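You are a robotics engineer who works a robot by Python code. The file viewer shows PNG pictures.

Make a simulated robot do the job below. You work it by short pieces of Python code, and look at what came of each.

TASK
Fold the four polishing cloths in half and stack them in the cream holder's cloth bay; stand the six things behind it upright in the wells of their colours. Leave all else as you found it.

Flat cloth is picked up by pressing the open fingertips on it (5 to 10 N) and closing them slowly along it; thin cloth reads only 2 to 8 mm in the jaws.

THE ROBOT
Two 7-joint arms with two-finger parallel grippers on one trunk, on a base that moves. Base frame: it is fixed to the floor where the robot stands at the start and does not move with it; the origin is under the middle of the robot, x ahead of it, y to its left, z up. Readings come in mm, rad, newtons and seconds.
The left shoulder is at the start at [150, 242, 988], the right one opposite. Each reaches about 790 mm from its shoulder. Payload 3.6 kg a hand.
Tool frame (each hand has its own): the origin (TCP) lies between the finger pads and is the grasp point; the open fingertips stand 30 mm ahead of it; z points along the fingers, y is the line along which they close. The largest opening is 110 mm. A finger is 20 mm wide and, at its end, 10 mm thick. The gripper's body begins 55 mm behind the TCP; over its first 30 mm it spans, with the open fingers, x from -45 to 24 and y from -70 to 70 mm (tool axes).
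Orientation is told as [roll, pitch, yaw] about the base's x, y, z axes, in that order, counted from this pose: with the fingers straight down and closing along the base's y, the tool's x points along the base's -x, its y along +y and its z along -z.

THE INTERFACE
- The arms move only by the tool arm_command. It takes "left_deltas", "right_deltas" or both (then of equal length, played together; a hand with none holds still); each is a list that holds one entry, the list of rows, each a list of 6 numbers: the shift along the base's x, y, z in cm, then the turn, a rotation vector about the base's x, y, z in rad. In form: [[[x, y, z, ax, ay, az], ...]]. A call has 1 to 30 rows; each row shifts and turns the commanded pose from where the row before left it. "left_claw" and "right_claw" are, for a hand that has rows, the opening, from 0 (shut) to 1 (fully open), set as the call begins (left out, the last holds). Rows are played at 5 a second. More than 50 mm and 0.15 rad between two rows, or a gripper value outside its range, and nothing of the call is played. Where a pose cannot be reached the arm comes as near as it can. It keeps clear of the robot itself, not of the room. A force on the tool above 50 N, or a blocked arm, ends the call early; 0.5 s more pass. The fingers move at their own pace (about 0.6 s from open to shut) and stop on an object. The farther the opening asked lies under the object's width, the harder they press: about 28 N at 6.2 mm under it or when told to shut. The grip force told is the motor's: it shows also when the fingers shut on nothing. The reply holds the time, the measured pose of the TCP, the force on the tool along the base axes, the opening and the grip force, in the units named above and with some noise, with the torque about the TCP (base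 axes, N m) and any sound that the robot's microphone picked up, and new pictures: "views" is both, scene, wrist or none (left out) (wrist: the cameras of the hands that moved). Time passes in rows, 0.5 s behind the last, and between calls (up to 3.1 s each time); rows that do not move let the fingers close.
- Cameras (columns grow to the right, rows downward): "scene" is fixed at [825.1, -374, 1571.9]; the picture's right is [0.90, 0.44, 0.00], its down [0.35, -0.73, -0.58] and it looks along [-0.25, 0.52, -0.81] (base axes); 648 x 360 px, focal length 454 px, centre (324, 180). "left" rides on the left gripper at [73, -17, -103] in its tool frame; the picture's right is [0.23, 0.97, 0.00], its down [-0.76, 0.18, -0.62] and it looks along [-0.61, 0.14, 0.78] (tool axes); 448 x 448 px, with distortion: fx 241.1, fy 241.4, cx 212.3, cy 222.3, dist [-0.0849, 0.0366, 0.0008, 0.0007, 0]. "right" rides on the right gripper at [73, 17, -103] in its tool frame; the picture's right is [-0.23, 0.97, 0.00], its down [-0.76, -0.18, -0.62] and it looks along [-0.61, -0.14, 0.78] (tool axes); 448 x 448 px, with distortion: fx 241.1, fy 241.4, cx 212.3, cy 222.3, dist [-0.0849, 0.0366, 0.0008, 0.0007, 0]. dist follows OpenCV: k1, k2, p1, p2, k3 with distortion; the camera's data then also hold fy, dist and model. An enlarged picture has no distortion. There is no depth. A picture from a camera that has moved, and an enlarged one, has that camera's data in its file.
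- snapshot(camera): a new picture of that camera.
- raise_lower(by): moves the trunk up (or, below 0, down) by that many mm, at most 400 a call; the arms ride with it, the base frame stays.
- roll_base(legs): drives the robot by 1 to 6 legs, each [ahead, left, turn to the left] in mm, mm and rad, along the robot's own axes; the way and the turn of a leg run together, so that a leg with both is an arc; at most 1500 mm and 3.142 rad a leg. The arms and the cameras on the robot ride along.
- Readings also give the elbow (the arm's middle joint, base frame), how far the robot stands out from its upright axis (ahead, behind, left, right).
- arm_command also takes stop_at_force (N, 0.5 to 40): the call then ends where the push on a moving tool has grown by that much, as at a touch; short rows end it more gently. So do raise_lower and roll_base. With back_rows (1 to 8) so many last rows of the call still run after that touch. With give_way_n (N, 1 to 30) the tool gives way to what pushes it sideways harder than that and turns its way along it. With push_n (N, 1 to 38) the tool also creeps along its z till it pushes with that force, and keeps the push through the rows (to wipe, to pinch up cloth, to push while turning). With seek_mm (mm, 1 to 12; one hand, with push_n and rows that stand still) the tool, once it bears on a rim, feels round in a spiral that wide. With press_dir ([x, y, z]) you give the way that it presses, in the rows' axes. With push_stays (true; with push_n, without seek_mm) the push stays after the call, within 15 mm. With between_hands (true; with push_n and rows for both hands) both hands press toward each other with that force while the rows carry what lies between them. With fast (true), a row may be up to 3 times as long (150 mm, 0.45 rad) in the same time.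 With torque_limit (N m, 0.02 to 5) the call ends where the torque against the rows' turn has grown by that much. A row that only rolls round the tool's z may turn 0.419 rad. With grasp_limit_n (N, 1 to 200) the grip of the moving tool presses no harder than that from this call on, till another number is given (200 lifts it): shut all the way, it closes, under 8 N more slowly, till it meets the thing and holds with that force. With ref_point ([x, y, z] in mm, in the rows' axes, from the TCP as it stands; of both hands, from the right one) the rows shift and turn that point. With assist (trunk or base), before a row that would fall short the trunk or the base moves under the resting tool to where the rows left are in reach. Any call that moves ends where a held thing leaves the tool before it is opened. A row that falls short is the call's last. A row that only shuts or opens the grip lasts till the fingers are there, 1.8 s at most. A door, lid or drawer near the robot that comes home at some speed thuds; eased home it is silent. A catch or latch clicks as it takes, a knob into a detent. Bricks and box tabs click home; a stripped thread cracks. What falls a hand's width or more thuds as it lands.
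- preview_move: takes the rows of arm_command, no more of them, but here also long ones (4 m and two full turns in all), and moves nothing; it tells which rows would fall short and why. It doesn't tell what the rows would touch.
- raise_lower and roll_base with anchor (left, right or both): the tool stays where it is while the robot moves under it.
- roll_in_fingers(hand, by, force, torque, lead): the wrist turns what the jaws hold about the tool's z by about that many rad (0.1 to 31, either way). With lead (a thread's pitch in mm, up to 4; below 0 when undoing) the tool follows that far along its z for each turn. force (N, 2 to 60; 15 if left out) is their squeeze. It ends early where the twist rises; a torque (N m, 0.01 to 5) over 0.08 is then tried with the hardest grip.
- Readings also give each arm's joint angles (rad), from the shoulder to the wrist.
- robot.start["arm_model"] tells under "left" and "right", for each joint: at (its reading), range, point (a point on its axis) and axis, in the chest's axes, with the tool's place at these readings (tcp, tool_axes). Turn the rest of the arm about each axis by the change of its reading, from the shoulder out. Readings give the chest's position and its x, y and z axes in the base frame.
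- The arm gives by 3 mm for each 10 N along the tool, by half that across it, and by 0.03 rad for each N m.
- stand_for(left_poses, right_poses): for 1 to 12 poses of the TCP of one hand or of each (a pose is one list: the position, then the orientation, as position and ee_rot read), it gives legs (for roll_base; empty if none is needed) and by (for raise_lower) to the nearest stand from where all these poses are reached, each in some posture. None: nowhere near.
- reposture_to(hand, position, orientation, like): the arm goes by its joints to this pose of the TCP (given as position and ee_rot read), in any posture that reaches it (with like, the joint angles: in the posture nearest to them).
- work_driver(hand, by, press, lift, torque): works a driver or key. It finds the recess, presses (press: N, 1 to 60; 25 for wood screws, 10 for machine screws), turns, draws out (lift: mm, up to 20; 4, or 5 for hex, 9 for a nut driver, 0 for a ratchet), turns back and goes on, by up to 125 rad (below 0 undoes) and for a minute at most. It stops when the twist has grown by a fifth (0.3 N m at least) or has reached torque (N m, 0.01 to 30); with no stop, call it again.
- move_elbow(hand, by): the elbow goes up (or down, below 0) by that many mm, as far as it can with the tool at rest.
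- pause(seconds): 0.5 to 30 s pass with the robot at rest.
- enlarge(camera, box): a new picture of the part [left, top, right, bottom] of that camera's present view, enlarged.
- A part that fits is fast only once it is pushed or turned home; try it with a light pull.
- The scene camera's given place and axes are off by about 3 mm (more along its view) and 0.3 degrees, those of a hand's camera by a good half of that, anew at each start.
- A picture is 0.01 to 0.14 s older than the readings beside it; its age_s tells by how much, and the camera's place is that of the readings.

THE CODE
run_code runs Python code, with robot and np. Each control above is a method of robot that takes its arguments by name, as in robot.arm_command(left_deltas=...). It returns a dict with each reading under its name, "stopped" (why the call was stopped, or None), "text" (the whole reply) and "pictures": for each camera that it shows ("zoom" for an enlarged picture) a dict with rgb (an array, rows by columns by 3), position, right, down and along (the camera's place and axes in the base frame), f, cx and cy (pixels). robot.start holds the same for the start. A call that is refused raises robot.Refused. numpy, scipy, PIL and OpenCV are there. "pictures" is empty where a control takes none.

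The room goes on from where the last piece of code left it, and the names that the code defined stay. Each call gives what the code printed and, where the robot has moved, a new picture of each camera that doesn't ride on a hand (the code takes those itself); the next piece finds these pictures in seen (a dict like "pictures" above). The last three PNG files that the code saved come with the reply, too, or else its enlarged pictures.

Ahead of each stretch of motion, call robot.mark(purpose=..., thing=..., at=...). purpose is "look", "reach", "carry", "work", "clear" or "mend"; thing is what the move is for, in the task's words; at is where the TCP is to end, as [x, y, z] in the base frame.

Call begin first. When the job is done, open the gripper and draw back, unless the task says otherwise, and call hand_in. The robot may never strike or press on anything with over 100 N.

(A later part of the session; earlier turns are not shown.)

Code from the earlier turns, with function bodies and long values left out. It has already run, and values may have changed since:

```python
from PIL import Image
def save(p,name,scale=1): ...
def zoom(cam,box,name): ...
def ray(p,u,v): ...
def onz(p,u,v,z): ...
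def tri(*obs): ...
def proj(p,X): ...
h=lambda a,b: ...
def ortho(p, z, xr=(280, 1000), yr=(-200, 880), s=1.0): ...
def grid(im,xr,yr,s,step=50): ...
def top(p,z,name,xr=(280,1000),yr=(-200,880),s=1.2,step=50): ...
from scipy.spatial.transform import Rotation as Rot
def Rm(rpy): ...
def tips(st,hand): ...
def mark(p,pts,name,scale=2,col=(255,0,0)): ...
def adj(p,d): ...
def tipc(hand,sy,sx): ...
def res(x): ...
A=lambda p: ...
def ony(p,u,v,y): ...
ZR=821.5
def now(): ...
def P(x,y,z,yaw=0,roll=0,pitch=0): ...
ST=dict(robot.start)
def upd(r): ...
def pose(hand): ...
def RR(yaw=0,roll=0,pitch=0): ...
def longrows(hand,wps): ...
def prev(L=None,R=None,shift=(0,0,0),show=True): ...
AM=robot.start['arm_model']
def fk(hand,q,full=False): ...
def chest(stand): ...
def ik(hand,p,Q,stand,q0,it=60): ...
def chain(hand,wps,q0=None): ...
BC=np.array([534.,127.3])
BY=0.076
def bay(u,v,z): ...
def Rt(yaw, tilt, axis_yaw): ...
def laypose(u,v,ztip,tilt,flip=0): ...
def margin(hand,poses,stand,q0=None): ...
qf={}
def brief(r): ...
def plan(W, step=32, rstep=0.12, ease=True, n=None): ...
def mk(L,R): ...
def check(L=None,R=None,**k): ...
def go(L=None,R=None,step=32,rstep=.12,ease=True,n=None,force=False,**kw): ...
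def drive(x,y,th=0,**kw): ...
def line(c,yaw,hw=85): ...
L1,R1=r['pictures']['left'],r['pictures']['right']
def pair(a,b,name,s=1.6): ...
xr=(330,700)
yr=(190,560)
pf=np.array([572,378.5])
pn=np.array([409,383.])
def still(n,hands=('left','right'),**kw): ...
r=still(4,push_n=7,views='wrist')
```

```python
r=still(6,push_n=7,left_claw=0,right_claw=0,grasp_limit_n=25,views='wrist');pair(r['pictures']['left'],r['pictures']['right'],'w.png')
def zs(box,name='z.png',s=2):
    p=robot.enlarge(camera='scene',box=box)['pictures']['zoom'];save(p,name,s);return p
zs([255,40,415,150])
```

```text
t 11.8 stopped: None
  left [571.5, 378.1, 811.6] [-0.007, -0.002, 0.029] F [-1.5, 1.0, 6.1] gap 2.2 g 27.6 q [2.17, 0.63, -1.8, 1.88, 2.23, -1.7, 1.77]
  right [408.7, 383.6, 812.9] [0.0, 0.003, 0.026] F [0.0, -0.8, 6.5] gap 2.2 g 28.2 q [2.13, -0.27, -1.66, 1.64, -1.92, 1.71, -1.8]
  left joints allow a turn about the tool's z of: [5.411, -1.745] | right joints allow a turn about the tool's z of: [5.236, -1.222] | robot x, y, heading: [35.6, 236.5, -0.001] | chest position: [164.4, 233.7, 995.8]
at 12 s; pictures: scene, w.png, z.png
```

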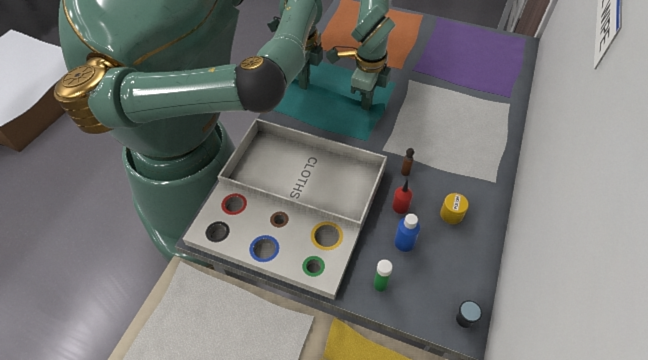

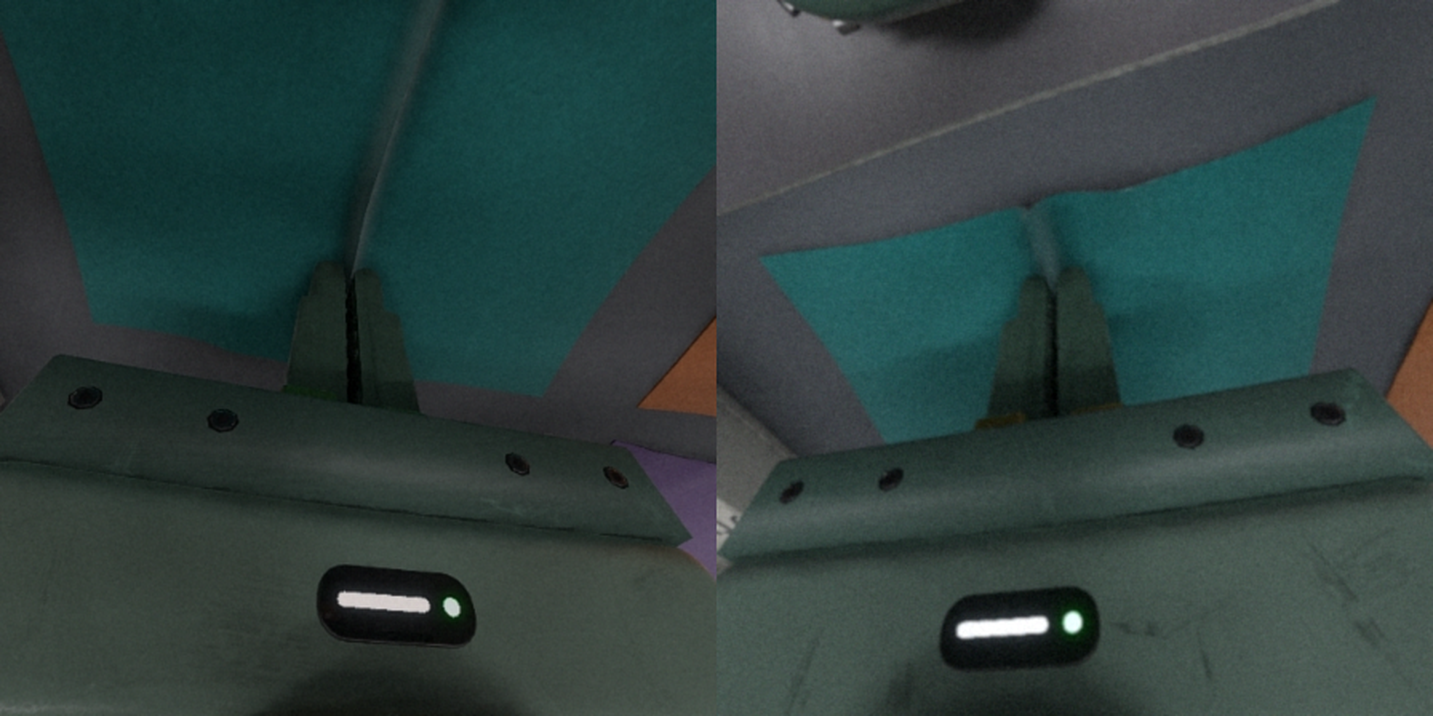

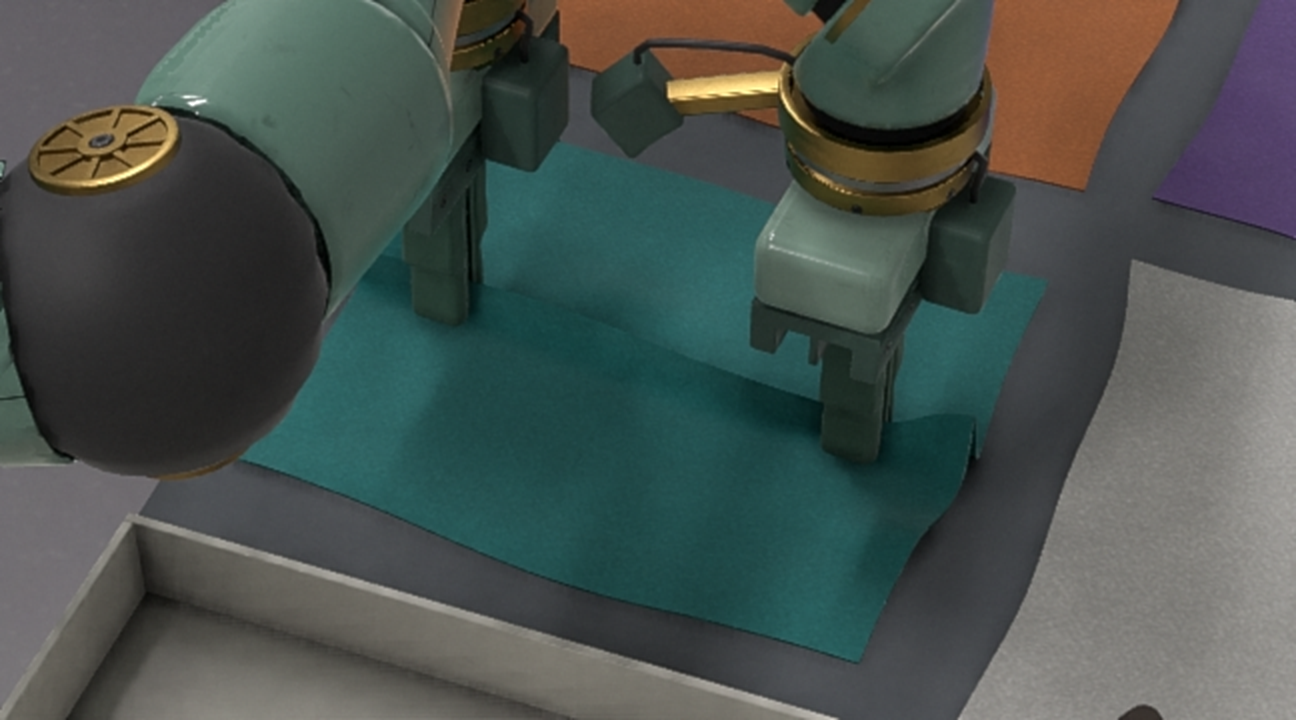

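```python
OFF={'left':np.array([-4.,-3,-1]),'right':np.array([3.,4,0])}
def lay(v,zt,tilt,flip=0,dy=0,du=0):
    a=laypose(84+du,v,zt,tilt,flip);b=laypose(-84+du,v,zt,tilt,flip);s=np.array([0,dy,0])
    return (a[0]+OFF['left']+s,a[1]),(b[0]+OFF['right']+s,b[1])
robot.mark(purpose='work',thing='teal polishing cloth (fold in half)',at=[603,390,940])
a,b=lay(133,910,0,dy=126);print(a[0],b[0])
pl,Ql=pose('left');pr,Qr=pose('right')
r=go([(pl+[0,0,55],Ql),a],[(pr+[0,0,55],Qr),b],step=18,views='wrist');pair(r['pictures']['left'],r['pictures']['right'],'w.png')
zs([255,20,415,150])
```

```text
[603.66 389.29 939.  ] [443.14 383.54 940.  ]
t 14.2 stopped: None
  left [604.6, 389.8, 936.5] [0.003, 0.002, 0.075] F [-0.1, 0.0, -0.3] gap 2.2 g 28.1 q [2.42, 0.57, -1.79, 1.64, 2.6, -1.95, 1.74]
  right [443.1, 383.7, 936.6] [-0.004, -0.003, 0.074] F [-0.1, 0.0, 0.0] gap 2.2 g 28.2 q [2.39, -0.24, -1.53, 1.44, -1.75, 1.9, -2.14]
  left joints allow a turn about the tool's z of: [5.411, -1.745] | right joints allow a turn about the tool's z of: [5.585, -0.873] | robot x, y, heading: [35.6, 236.5, -0.001] | chest position: [165.3, 234.0, 995.4]
at 16 s; pictures: scene, w.png, z.png
```

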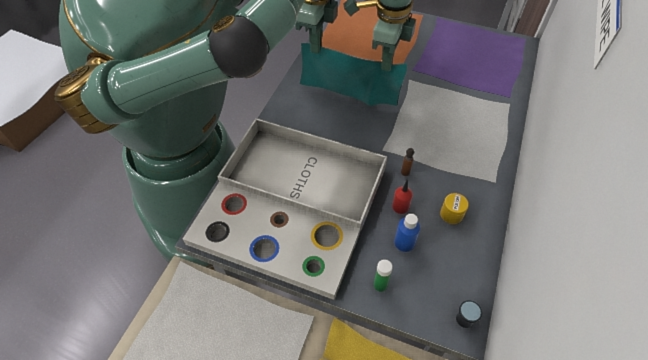

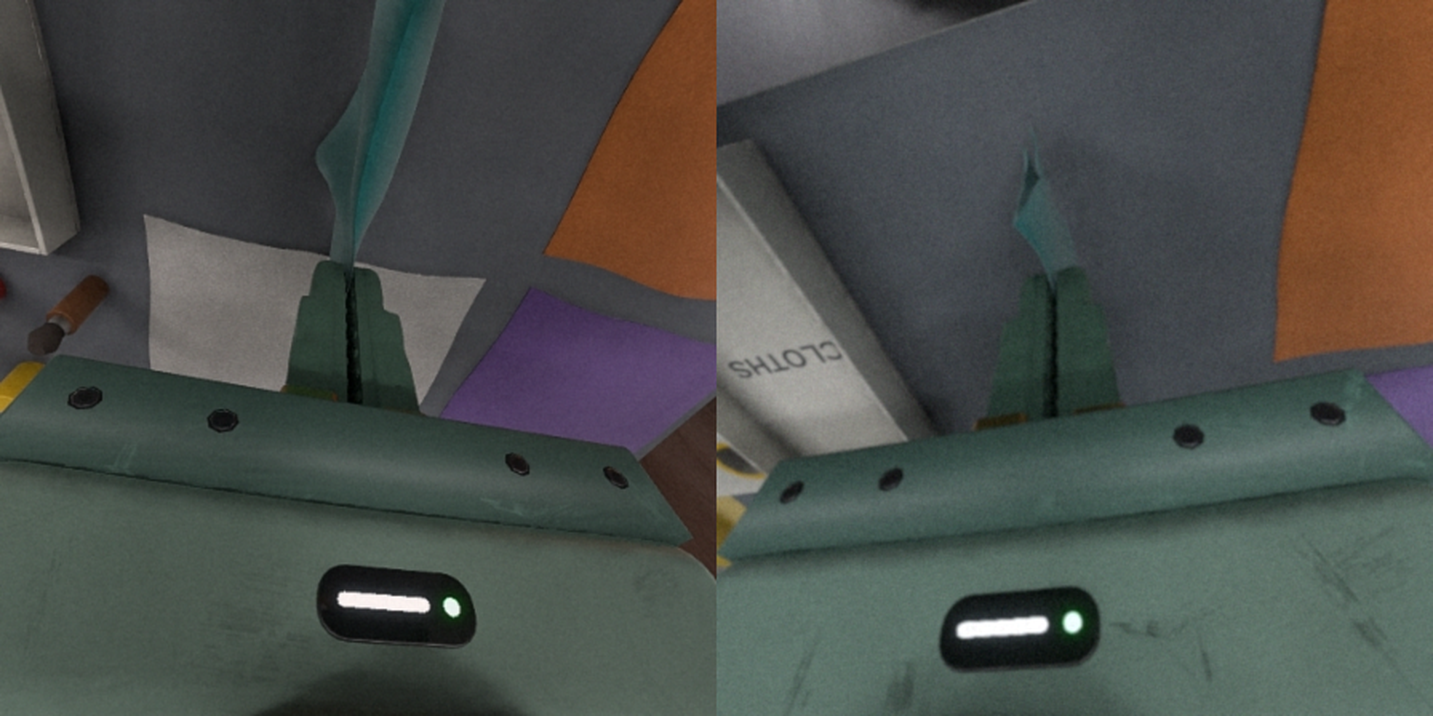

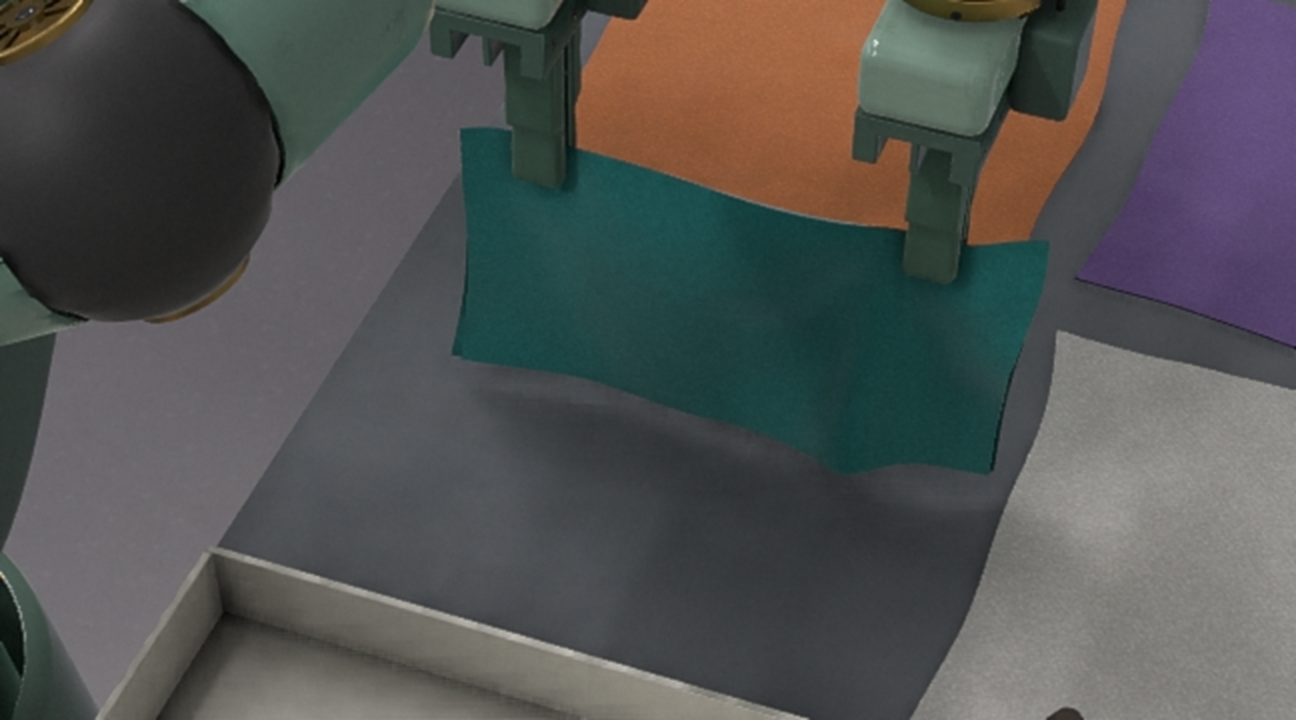

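```python
HW=85.5
def lay(v,zt,tilt,flip=0,dy=0,du=0):
    a=laypose(HW+du,v,zt,tilt,flip);b=laypose(-HW+du,v,zt,tilt,flip);s=np.array([0,dy,0])
    return (a[0]+OFF['left']+s,a[1]),(b[0]+OFF['right']+s,b[1])
def LR(path,**k):
    w=[lay(*p,**k) for p in path];return [a for a,b in w],[b for a,b in w]
robot.mark(purpose='carry',thing='teal polishing cloth',at=[float(a) for a in lay(-35,803,.45)[0][0]])
drive(35,110)
r=go(*LR([(83,893,.1),(33,862,.25),(-5,830,.38),(-35,803,.45)]),step=16,rstep=.06,views='wrist');pair(r['pictures']['left'],r['pictures']['right'],'w.png')
zs([205,105,405,235])
```

```text
t 17.5 stopped: None
  left [604.4, 263.2, 936.7] [0.004, 0.002, 0.077] F [-0.1, 0.0, -0.2] gap 2.2 g 27.6 q [2.42, 0.57, -1.79, 1.64, 2.6, -1.95, 1.74]
  right [443.8, 257.2, 936.9] [0.002, 0.0, 0.082] F [0.0, -0.3, 0.1] gap 2.2 g 27.7 q [2.39, -0.24, -1.52, 1.44, -1.75, 1.9, -2.14]
  robot x, y, heading: [30.8, 101.0, 0.008] | chest position: [165.3, 107.1, 995.6]
t 22.1 stopped: None
  left [618.1, 82.6, 828.5] [0.45, 0.003, 0.077] F [-3.7, -0.1, -0.5] gap 2.2 g 27.9 q [2.16, -0.26, -1.92, 0.92, 2.64, -2.27, 2.0]
  right [455.7, 76.9, 830.1] [0.445, -0.004, 0.079] F [3.4, 0.3, -0.1] gap 2.2 g 27.8 q [1.93, 0.63, -1.5, 2.27, -1.94, 1.4, -1.97]
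  left joints allow a turn about the tool's z of: [5.411, -1.222] | right joints allow a turn about the tool's z of: [5.585, -1.047] | robot x, y, heading: [30.8, 101.0, 0.008] | chest position: [165.3, 107.3, 995.6]
at 22 s; pictures: scene, w.png, z.png
```

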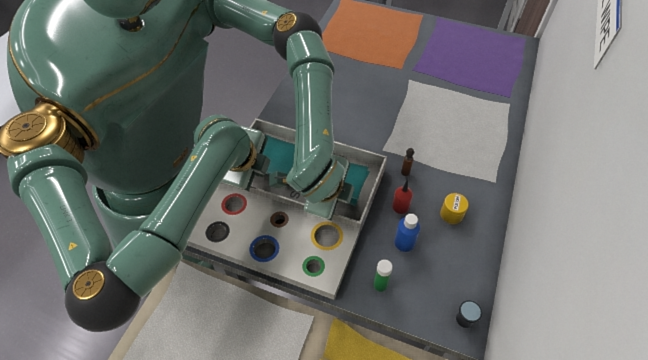

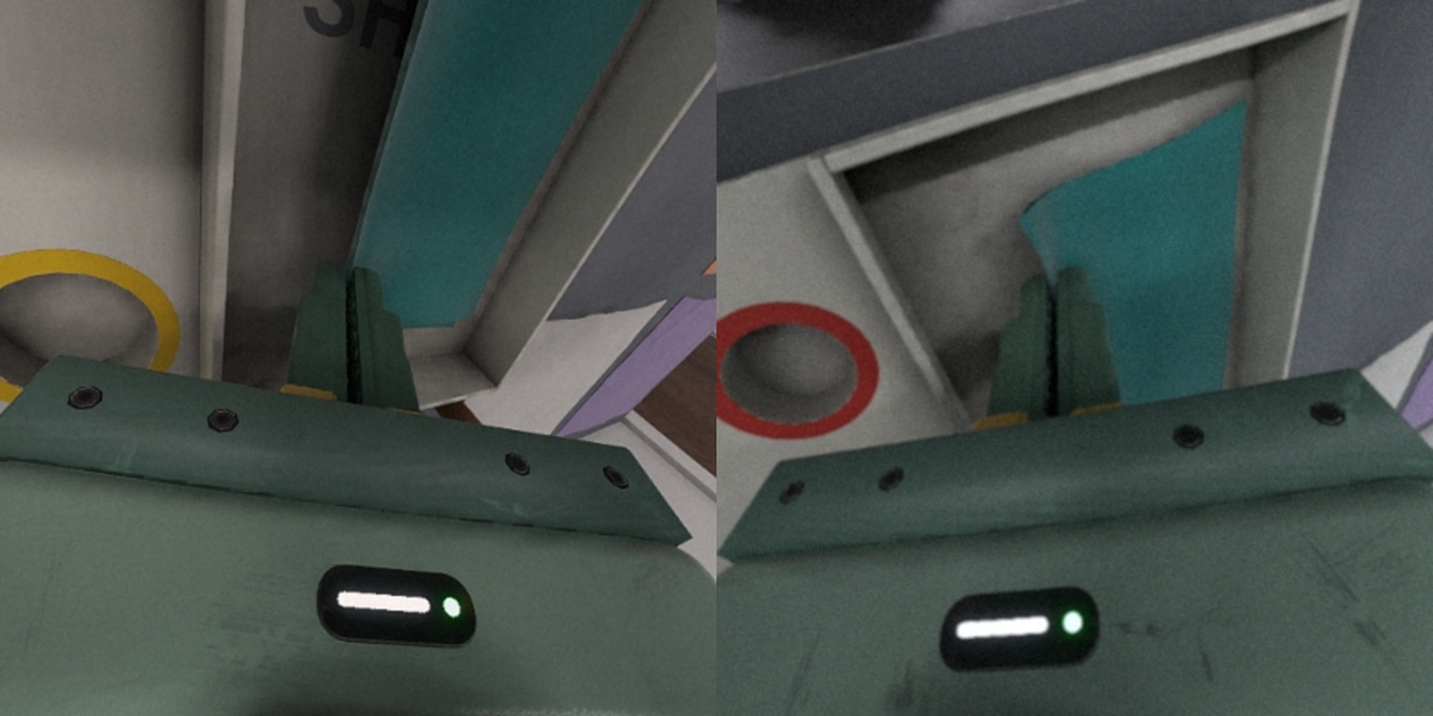

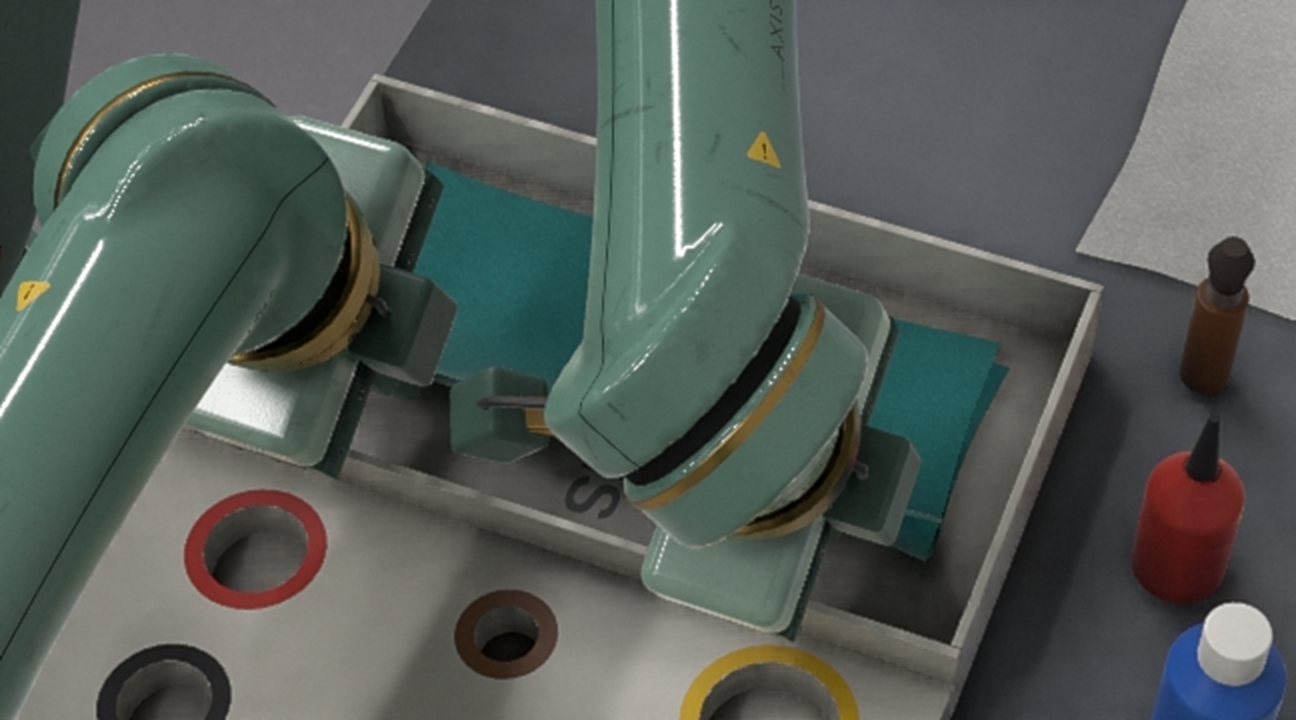

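```python
L2,R2=r['pictures']['left'],r['pictures']['right']
def uv(p): d=np.array(p)[:2]-BC;return np.array([d[0]*np.cos(BY)+d[1]*np.sin(BY),-d[0]*np.sin(BY)+d[1]*np.cos(BY)])
wl=lambda a,b:(a/1.6,b/1.6);wr=lambda a,b:(a/1.6-448,b/1.6)
print('L right wall inner',uv(onz(L2,*wl(232,150),ZR)),uv(onz(L2,*wl(223,370),ZR)),'far-left inner corner',uv(onz(L2,*wl(497,386),ZR)))
print('L cloth edge',uv(onz(L2,*wl(643,0),788)),uv(onz(L2,*wl(470,320),788)),'floor corner',uv(onz(L2,*wl(464,353),786)))
print('R inner corners',uv(onz(R2,*wr(828,172),ZR)),uv(onz(R2,*wr(1349,13),ZR)),'floor corner',uv(onz(R2,*wr(1253,47),786)))
print('R cloth',uv(onz(R2,*wr(1245,99),788)),uv(onz(R2,*wr(1226,385),788)))
print(ST['text'])
```

```text
L right wall inner [ 29.28 -88.91] [ 96.28 -87.54] far-left inner corner [136.86  72.95]
L cloth edge [-36.4  69.4] [112.32  65.54] floor corner [141.6   79.31]
R inner corners [-146.29  -84.64] [-144.61   86.71] floor corner [-140.73   84.09]
R cloth [-123.1    79.13] [48.83 76.54]
time: 22.1
left_position: [618.1, 82.6, 828.5]
left_ee_rot: [0.45, 0.003, 0.077]
left_force: [-3.7, -0.1, -0.5]
left_moment: [0.0, 0.04, 0.02]
left_finger_gap: 2.2
left_gripper_force: 27.9
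left_joint angles: [2.161, -0.26, -1.92, 0.925, 2.639, -2.267, 1.998]
left_elbow: [473.0, 243.0, 1042.0]
right_position: [455.7, 76.9, 830.1]
right_ee_rot: [0.445, -0.004, 0.079]
right_force: [3.4, 0.3, -0.1]
right_moment: [-0.02, -0.09, -0.04]
right_finger_gap: 2.2
right_gripper_force: 27.8
right_joint angles: [1.929, 0.63, -1.503, 2.274, -1.944, 1.395, -1.969]
right_elbow: [454.1, -293.9, 985.9]
left joints allow a turn about the tool's z of: [5.411, -1.222]
right joints allow a turn about the tool's z of: [5.585, -1.047]
trunk travel left (down, up): [-109.0, 654.0]
robot x, y, heading: [30.8, 101.0, 0.008]
stands out: [650.0, 290.0, 310.0, 460.0]
chest position: [165.3, 107.3, 995.6]
chest axes: [[0.9303, 0.003, -0.3668], [-0.0033, 1.0, 0.0], [0.3668, 0.0012, 0.9303]]
at 22 s; pictures: none, as the robot has not moved
```

```python
def base():
    c=np.array(ST['chest position']);ax=np.array(ST['chest axes'][1]);th=np.arctan2(-ax[0],ax[1]);return c[0]-130.4*np.cos(th),c[1]-130.4*np.sin(th),th
def drive(x,y,th=0,**kw):
    bx,by,bt=base();d=np.array([x-bx,y-by]);c,s=np.cos(bt),np.sin(bt)
    r=upd(robot.roll_base(legs=[[float(c*d[0]+s*d[1]),float(-s*d[0]+c*d[1]),float(th-bt)]],**kw));brief(r);return r
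def ride(p,Q,stand):
    # pose now that becomes (p,Q) after driving to stand
    bx,by,bt=base();Rz=Rot.from_rotvec([0,0,bt-stand[2]]).as_matrix()
    return Rz@(np.array(p,float)-[stand[0],stand[1],0])+[bx,by,0],Rz@Q
print(base())
pf,pn=line((469,657),.088,82);pf=pf+OFF['left'][:2]*[0,1];pn=pn+OFF['right'][:2]*[0,1]
stand=(10,510,0)
robot.mark(purpose='clear',thing='teal polishing cloth',at=[575,262,915])
still(2,left_claw=.2,right_claw=.2)
pl,Ql=pose('left');pr,Qr=pose('right')
L=[(pl-50*Ql[:,2],Ql),ride((*pf,915),RR(.088),stand)];R=[(pr-50*Qr[:,2],Qr),ride((*pn,915),RR(.088),stand)]
L.insert(1,((L[0][0]*.6+L[1][0]*.4)+[0,0,20],Rt(.08,.25,.08)));R.insert(1,((R[0][0]*.6+R[1][0]*.4)+[0,0,20],Rt(.08,.25,.08)))
r=go(L,R,step=26,views='wrist');pair(r['pictures']['left'],r['pictures']['right'],'w.png')
zs([205,105,405,235])
```

```text
(np.float64(34.90071002220091), np.float64(106.86968234307326), np.float64(0.00329998802107827))
t 23.0 stopped: None
  left [618.7, 83.3, 828.6] [0.45, 0.003, 0.077] F [-0.3, -0.1, -0.2] gap 22.1 g 0.0 q [2.16, -0.26, -1.92, 0.93, 2.64, -2.27, 2.0]
  right [455.4, 76.7, 829.7] [0.454, 0.0, 0.078] F [-0.1, -0.1, -0.1] gap 22.1 g 0.1 q [1.92, 0.63, -1.5, 2.27, -1.94, 1.39, -1.97]
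  left joints allow a turn about the tool's z of: [5.411, -1.222] | right joints allow a turn about the tool's z of: [5.585, -1.047] | robot x, y, heading: [30.8, 101.0, 0.008] | chest position: [165.3, 107.1, 995.6]
t 25.9 stopped: None
  left [574.7, 259.4, 915.2] [0.0, -0.005, 0.087] F [0.0, 0.0, -0.3] gap 22.1 g 0.1 q [2.29, 0.64, -1.64, 1.81, 2.53, -2.01, 1.92]
  right [411.7, 252.6, 915.8] [-0.007, 0.001, 0.086] F [-0.1, -0.2, 0.1] gap 22.1 g 0.0 q [2.37, -0.24, -1.53, 1.58, -1.73, 1.83, -2.0]
  left joints allow a turn about the tool's z of: [5.585, -1.745] | right joints allow a turn about the tool's z of: [5.411, -0.873] | robot x, y, heading: [30.8, 100.9, 0.008] | chest position: [165.1, 107.0, 996.2]
at 26 s; pictures: scene, w.png, z.png
```

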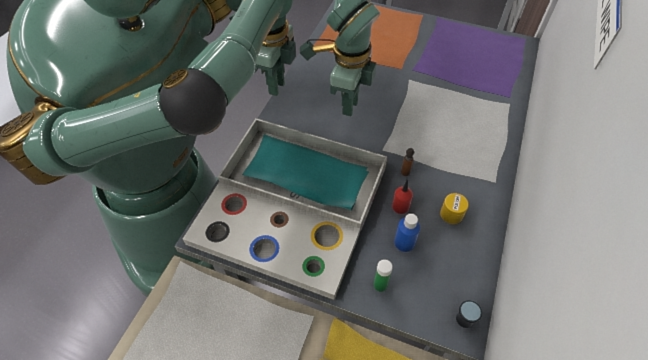

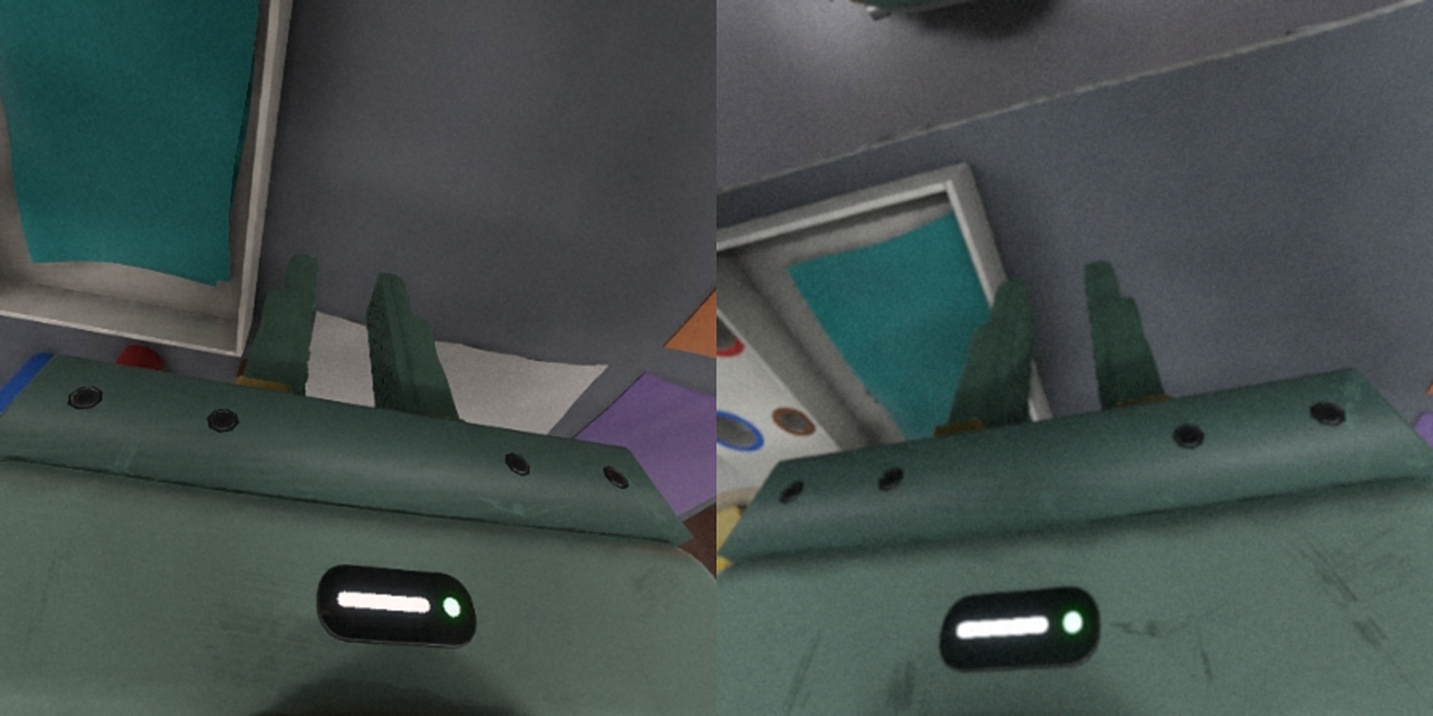

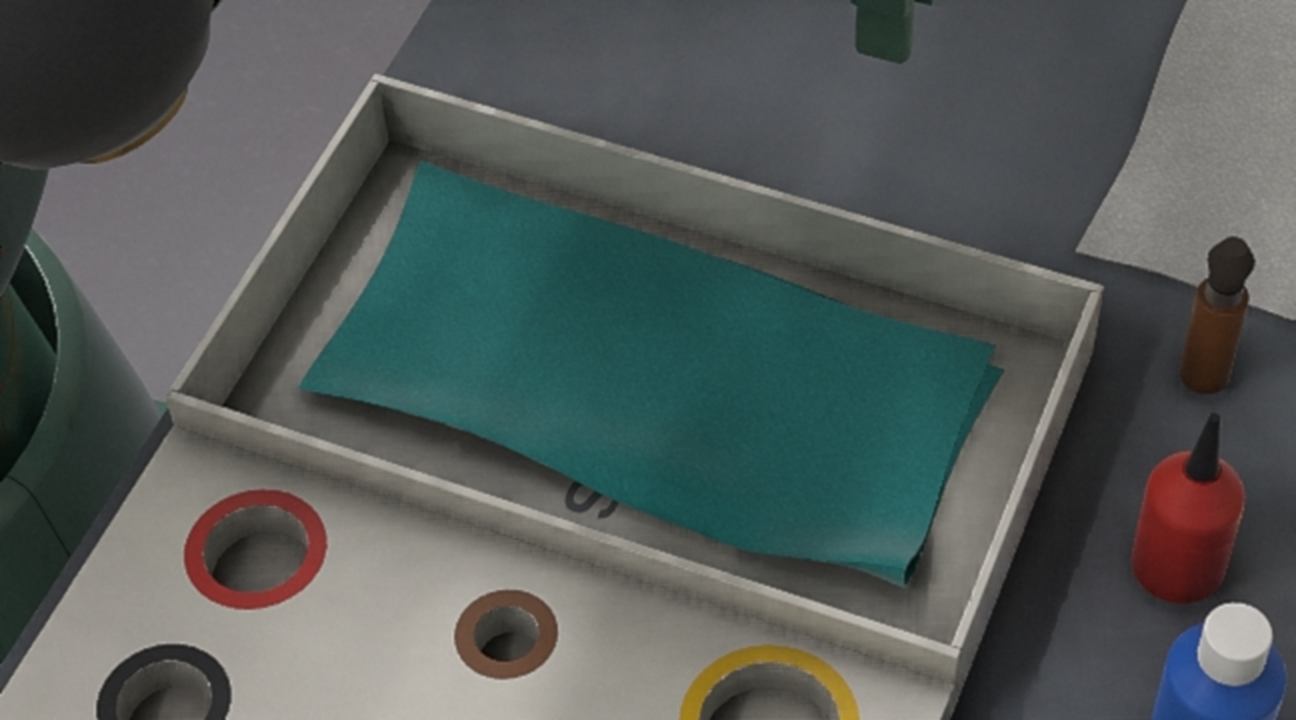

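```python
robot.mark(purpose='reach',thing='orange polishing cloth',at=[551,661,812])
drive(*stand)
def snaps():
    a=robot.snapshot(camera='left')['pictures']['left'];b=robot.snapshot(camera='right')['pictures']['right'];return a,b
L3,R3=snaps()
def tops(a,b,xr,yr,z=783,s=2,name='top.png'):
    Image.fromarray(np.hstack([grid(ortho(p,z,xr,yr,s),xr,yr,s) for p in(a,b)])).save(name)
tops(L3,R3,(300,650),(480,840))
```

```text
t 28.7 stopped: None
  left [552.1, 654.7, 915.2] [0.002, -0.005, 0.082] F [0.2, -0.1, -0.6] gap 22.1 g 0.0 q [2.29, 0.64, -1.64, 1.81, 2.53, -2.01, 1.92]
  right [389.2, 648.4, 915.5] [-0.005, 0.0, 0.079] F [-0.2, -0.3, 0.2] gap 22.1 g 0.0 q [2.37, -0.23, -1.53, 1.58, -1.74, 1.83, -1.99]
  robot x, y, heading: [8.9, 505.2, -0.002] | chest position: [141.9, 505.0, 996.0]
at 29 s; pictures: scene, top.png
```

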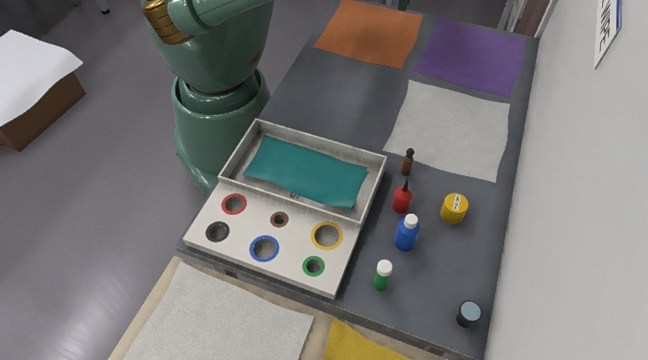

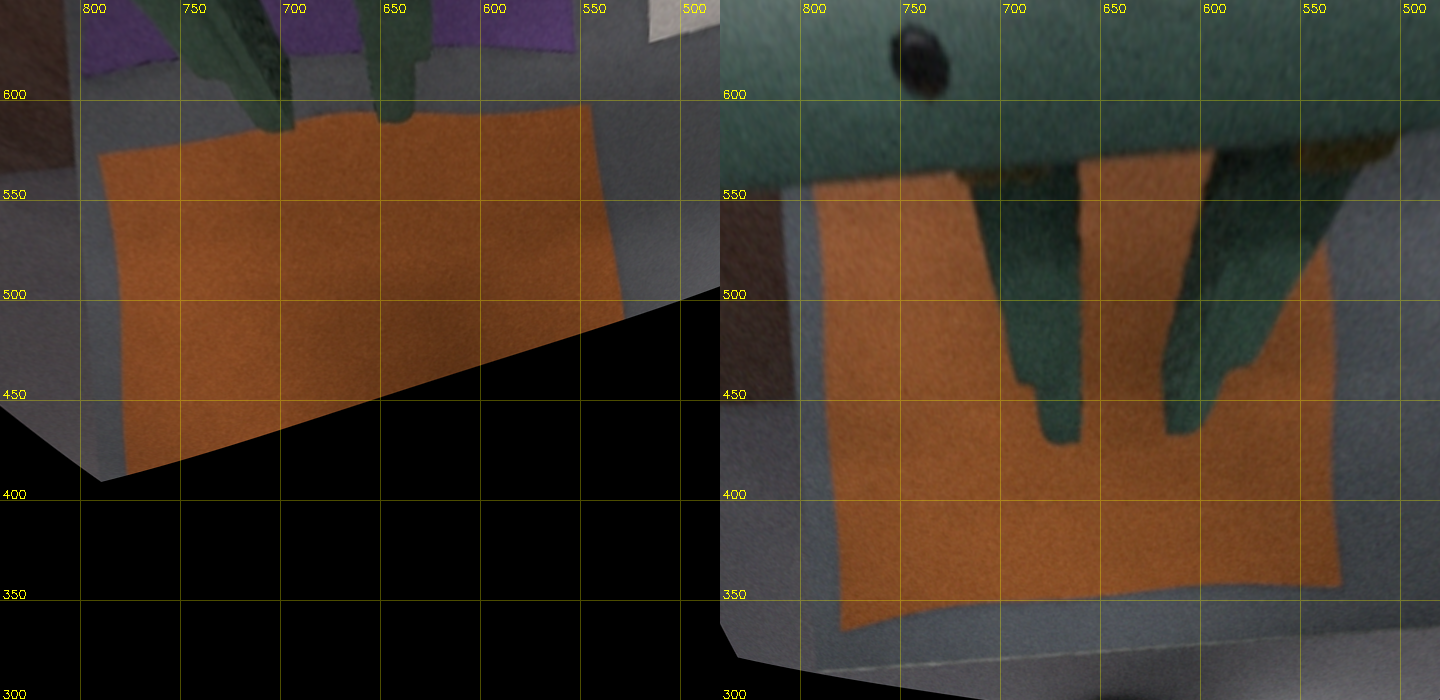

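```python
def pinch(pl,pr,yaw,name,zn=818):
    go([((*pl,zn),RR(yaw))],[((*pr,zn),RR(yaw))],step=26,left_claw=.44,right_claw=.44)
    robot.mark(purpose='work',thing=name,at=[float(pl[0]),float(pl[1]),812])
    r=still(5,push_n=7)
    if min(r['left_force'][2],r['right_force'][2])<4.5: r=still(3,push_n=7)
    assert min(r['left_force'][2],r['right_force'][2])>4.5
    r=still(6,push_n=7,left_claw=0,right_claw=0,grasp_limit_n=25,views='wrist');pair(r['pictures']['left'],r['pictures']['right'],'w.png');return r
r=pinch((549,664.5),(388,658.5),.085,'orange polishing cloth')
```

```text
t 30.2 stopped: None
  left [548.7, 665.0, 817.9] [0.0, -0.004, 0.086] F [-0.3, 0.1, -0.2] gap 48.1 g 0.1 q [2.07, 0.7, -1.66, 1.9, 2.24, -1.85, 1.88]
  right [387.7, 658.6, 817.8] [0.0, 0.005, 0.087] F [0.2, -0.1, 0.0] gap 48.3 g 0.0 q [2.19, -0.29, -1.68, 1.61, -1.83, 1.66, -1.87]
  left joints allow a turn about the tool's z of: [5.411, -1.745] | right joints allow a turn about the tool's z of: [5.236, -1.047] | robot x, y, heading: [8.9, 505.2, -0.002] | chest position: [141.7, 505.4, 996.0]
t 31.3 stopped: None
  left [548.6, 664.6, 812.1] [-0.005, -0.009, 0.085] F [1.6, 0.9, 7.3] gap 48.1 g 0.1 q [2.05, 0.7, -1.66, 1.91, 2.21, -1.83, 1.87]
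  right [387.6, 658.2, 813.0] [0.003, 0.005, 0.087] F [-0.6, -1.6, 9.6] gap 48.3 g 0.1 q [2.17, -0.28, -1.7, 1.62, -1.84, 1.64, -1.86]
  left joints allow a turn about the tool's z of: [5.411, -1.745] | right joints allow a turn about the tool's z of: [5.236, -1.047] | robot x, y, heading: [8.9, 505.2, -0.002] | chest position: [140.8, 504.9, 996.5]
t 34.1 stopped: None
  left [548.1, 664.0, 812.0] [-0.003, -0.002, 0.084] F [0.0, -0.8, 8.4] gap 2.2 g 27.5 q [2.05, 0.69, -1.66, 1.9, 2.22, -1.84, 1.87]
  right [387.1, 658.0, 813.1] [0.005, -0.002, 0.084] F [-0.5, -0.4, 5.2] gap 2.2 g 27.9 q [2.18, -0.28, -1.7, 1.62, -1.85, 1.64, -1.85]
  left joints allow a turn about the tool's z of: [5.411, -1.745] | right joints allow a turn about the tool's z of: [5.236, -1.047] | robot x, y, heading: [8.9, 505.2, -0.002] | chest position: [140.8, 504.8, 996.3]
at 34 s; pictures: scene, w.png
```

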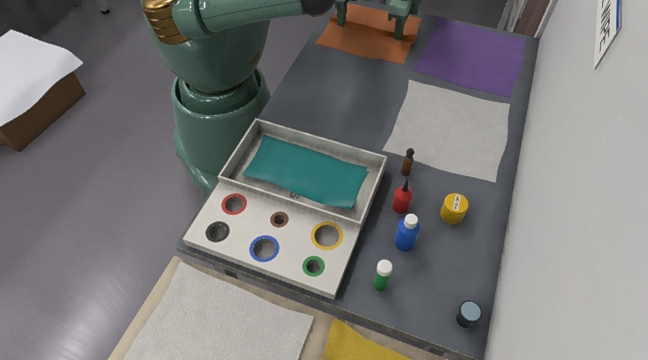

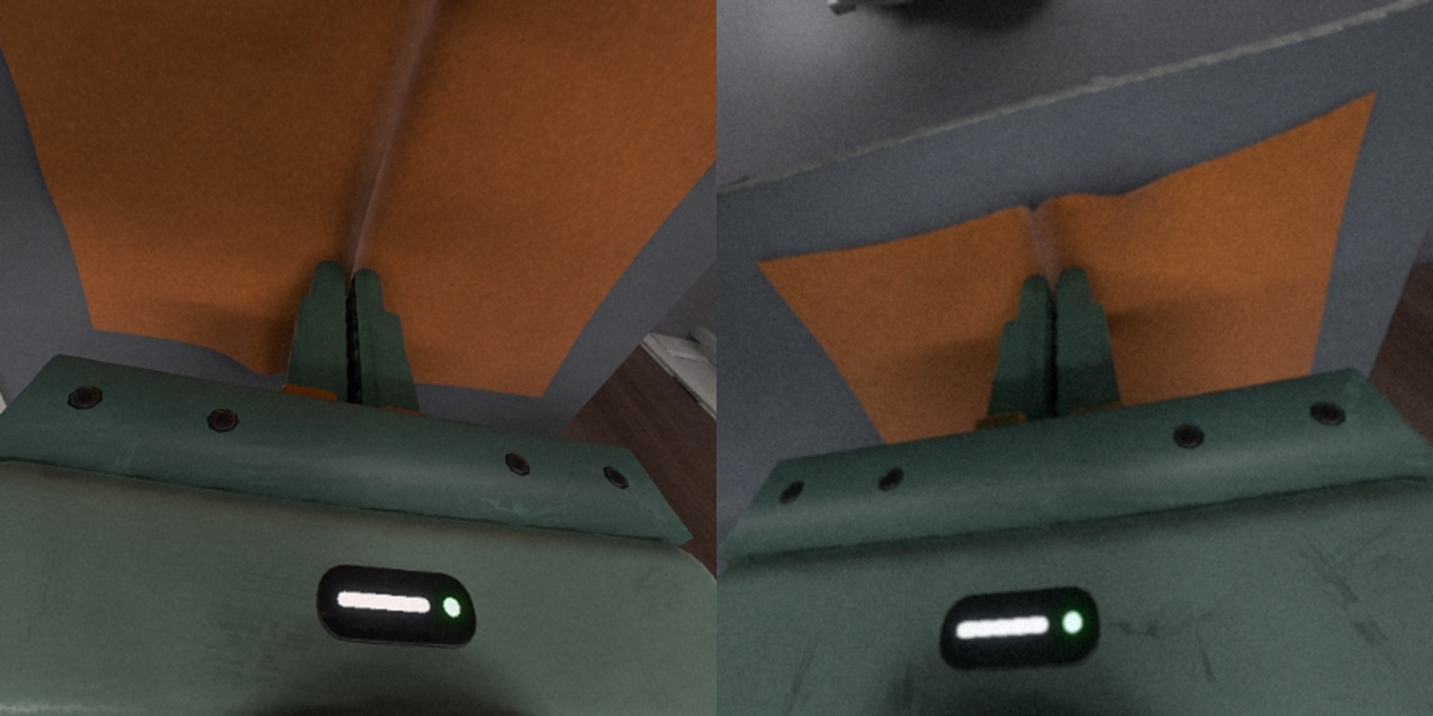

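```python
HW=83.8;SB=(35,106,0)
a,b=lay(133,908,0);a=ride(*a,SB);b=ride(*b,SB);print(a[0],b[0])
robot.mark(purpose='work',thing='orange polishing cloth (fold in half)',at=[float(v) for v in a[0]])
pl,Ql=pose('left');pr,Qr=pose('right')
r=go([(pl+[0,0,55],Ql),a],[(pr+[0,0,55],Qr),b],step=20)
assert min(r['left_finger_gap'],r['right_finger_gap'])>1.5
robot.mark(purpose='carry',thing='orange polishing cloth',at=[float(v) for v in lay(-36,809,.45)[0][0]])
drive(*SB)
pair(*snaps(),'w.png');zs([225,50,425,190])
```

```text
[579.35 660.72 937.  ] [419.21 655.49 938.  ]
t 36.2 stopped: None
  left [580.1, 661.7, 934.4] [0.0, 0.002, 0.072] F [-0.7, 0.1, -0.5] gap 2.2 g 28.2 q [2.32, 0.6, -1.66, 1.66, 2.58, -2.05, 1.83]
  right [419.5, 655.6, 935.6] [-0.005, 0.004, 0.079] F [-0.1, -0.2, -0.2] gap 2.2 g 27.5 q [2.42, -0.25, -1.56, 1.43, -1.69, 1.86, -2.14]
  left joints allow a turn about the tool's z of: [5.411, -1.745] | right joints allow a turn about the tool's z of: [5.585, -0.873] | robot x, y, heading: [8.9, 505.2, -0.002] | chest position: [141.5, 505.4, 996.1]
t 39.3 stopped: None
  left [605.0, 270.7, 934.1] [0.0, 0.002, 0.078] F [-0.4, -0.6, -0.2] gap 2.2 g 27.8 q [2.32, 0.6, -1.66, 1.66, 2.58, -2.05, 1.83]
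  right [444.6, 263.6, 935.3] [-0.005, 0.002, 0.085] F [0.0, -0.1, -0.1] gap 2.2 g 28.0 q [2.42, -0.25, -1.56, 1.43, -1.69, 1.86, -2.14]
  robot x, y, heading: [34.8, 111.1, 0.003] | chest position: [167.7, 111.5, 996.1]
at 42 s; pictures: scene, w.png, z.png
```

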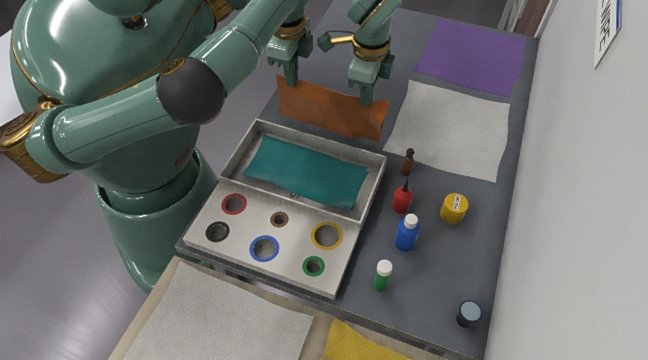

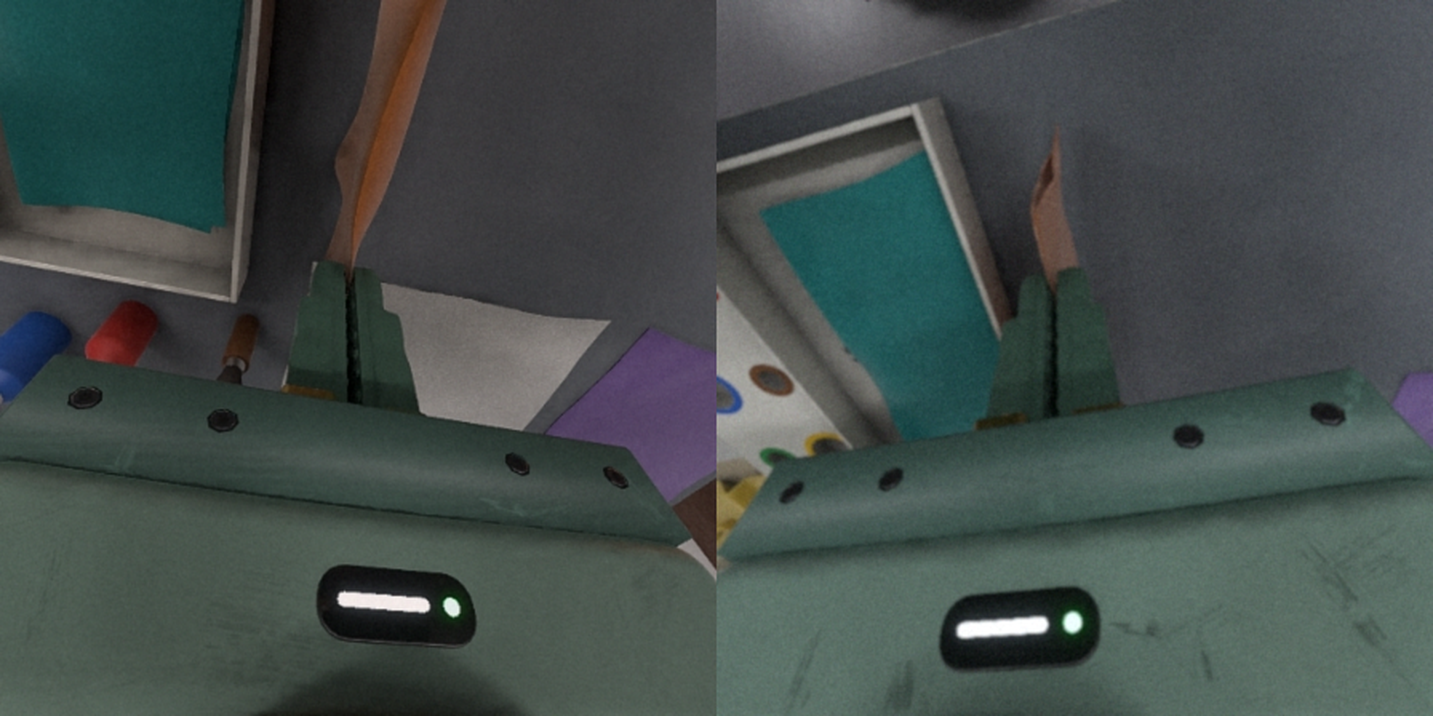

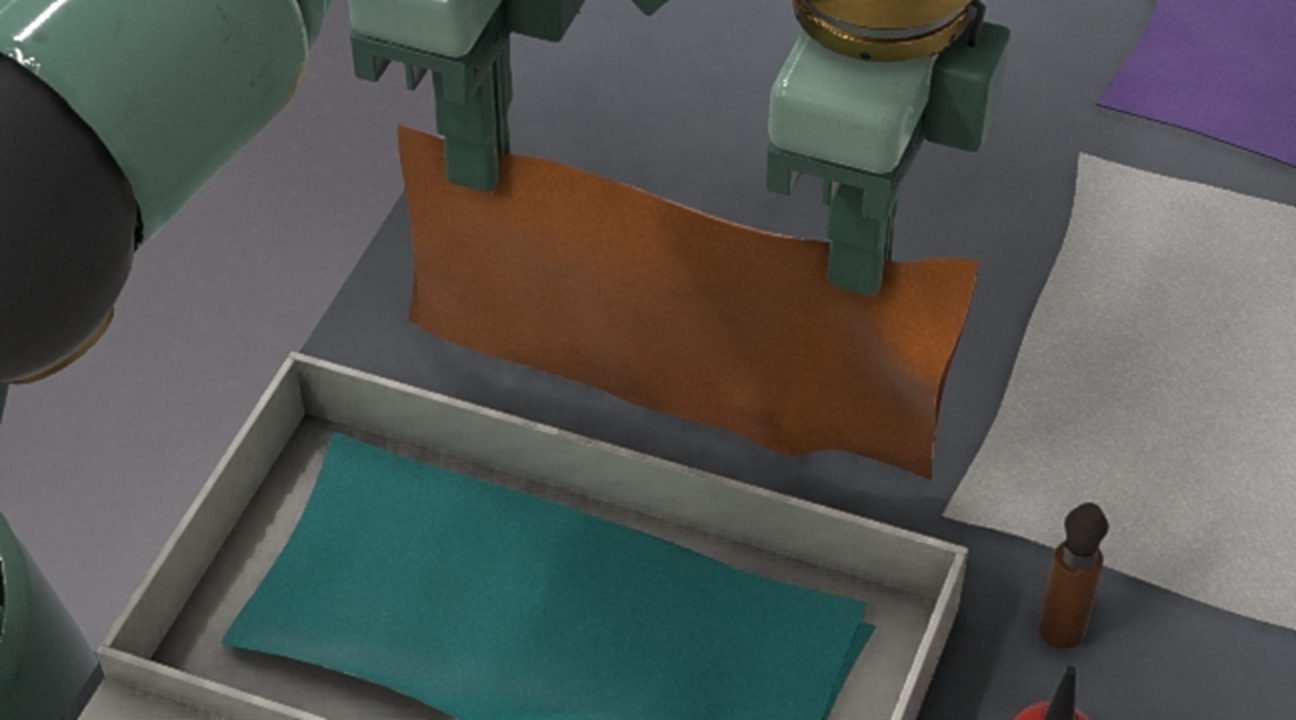

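```python
r=go(*LR([(83,893,.1),(33,862,.25),(-5,832,.38),(-37,809,.45)]),step=16,rstep=.06,views='wrist');pair(r['pictures']['left'],r['pictures']['right'],'w.png')
zs([205,105,405,235])
# plan for the far cloths
for name,c,yw,stands in [('white',(775,403),.09,[(70,400,0),(85,400,0),(100,400,0),(100,350,0)]),('purple',(753,682),.045,[(60,680,0),(80,640,0),(90,600,0),(100,560,0),(80,560,.15),(90,520,.2)])]:
    pl,pr=line(c,yw+np.pi/2,83)
    for sd in stands:
        print(name,sd,*[margin(hd,[((*p,z),RR(yw-np.pi/2)) for z in(915,812,880)],sd,(qf[hd]+np.array(AM[hd]['at']))/2)[0] for hd,p in(('left',pl),('right',pr))])
```

```text
t 45.1 stopped: None
  left [616.4, 80.8, 835.0] [0.45, -0.005, 0.077] F [-1.4, 0.0, -0.8] gap 2.2 g 27.7 q [2.2, -0.28, -1.96, 0.92, 2.67, -2.24, 1.98]
  right [457.3, 75.4, 836.4] [0.445, 0.0, 0.075] F [1.0, 0.5, -0.1] gap 2.2 g 28.1 q [1.99, 0.65, -1.55, 2.28, -1.88, 1.35, -1.96]
  left joints allow a turn about the tool's z of: [5.411, -1.222] | right joints allow a turn about the tool's z of: [5.585, -1.047] | robot x, y, heading: [34.8, 111.0, 0.003] | chest position: [167.7, 111.4, 996.1]
white (70, 400, 0) [0.16 0.3  0.23] [-0.12  0.1   0.01]
white (85, 400, 0) [0.32 0.43 0.38] [0.14 0.28 0.22]
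white (100, 400, 0) [0.43 0.55 0.5 ] [0.31 0.42 0.37]
white (100, 350, 0) [0.41 0.64 0.51] [0.11 0.26 0.19]
purple (60, 680, 0) [0.25 0.37 0.32] [0.15 0.29 0.23]
purple (80, 640, 0) [0.42 0.61 0.51] [0.23 0.35 0.3 ]
purple (90, 600, 0) [0.39 0.67 0.49] [0.15 0.29 0.23]
purple (100, 560, 0) [0.38 0.66 0.48] [0.02 0.18 0.11]
purple (80, 560, 0.15) [0.27 0.39 0.33] [0.32 0.43 0.38]
purple (90, 520, 0.2) [0.26 0.38 0.33] [0.35 0.46 0.41]
at 45 s; pictures: scene, w.png, z.png
```

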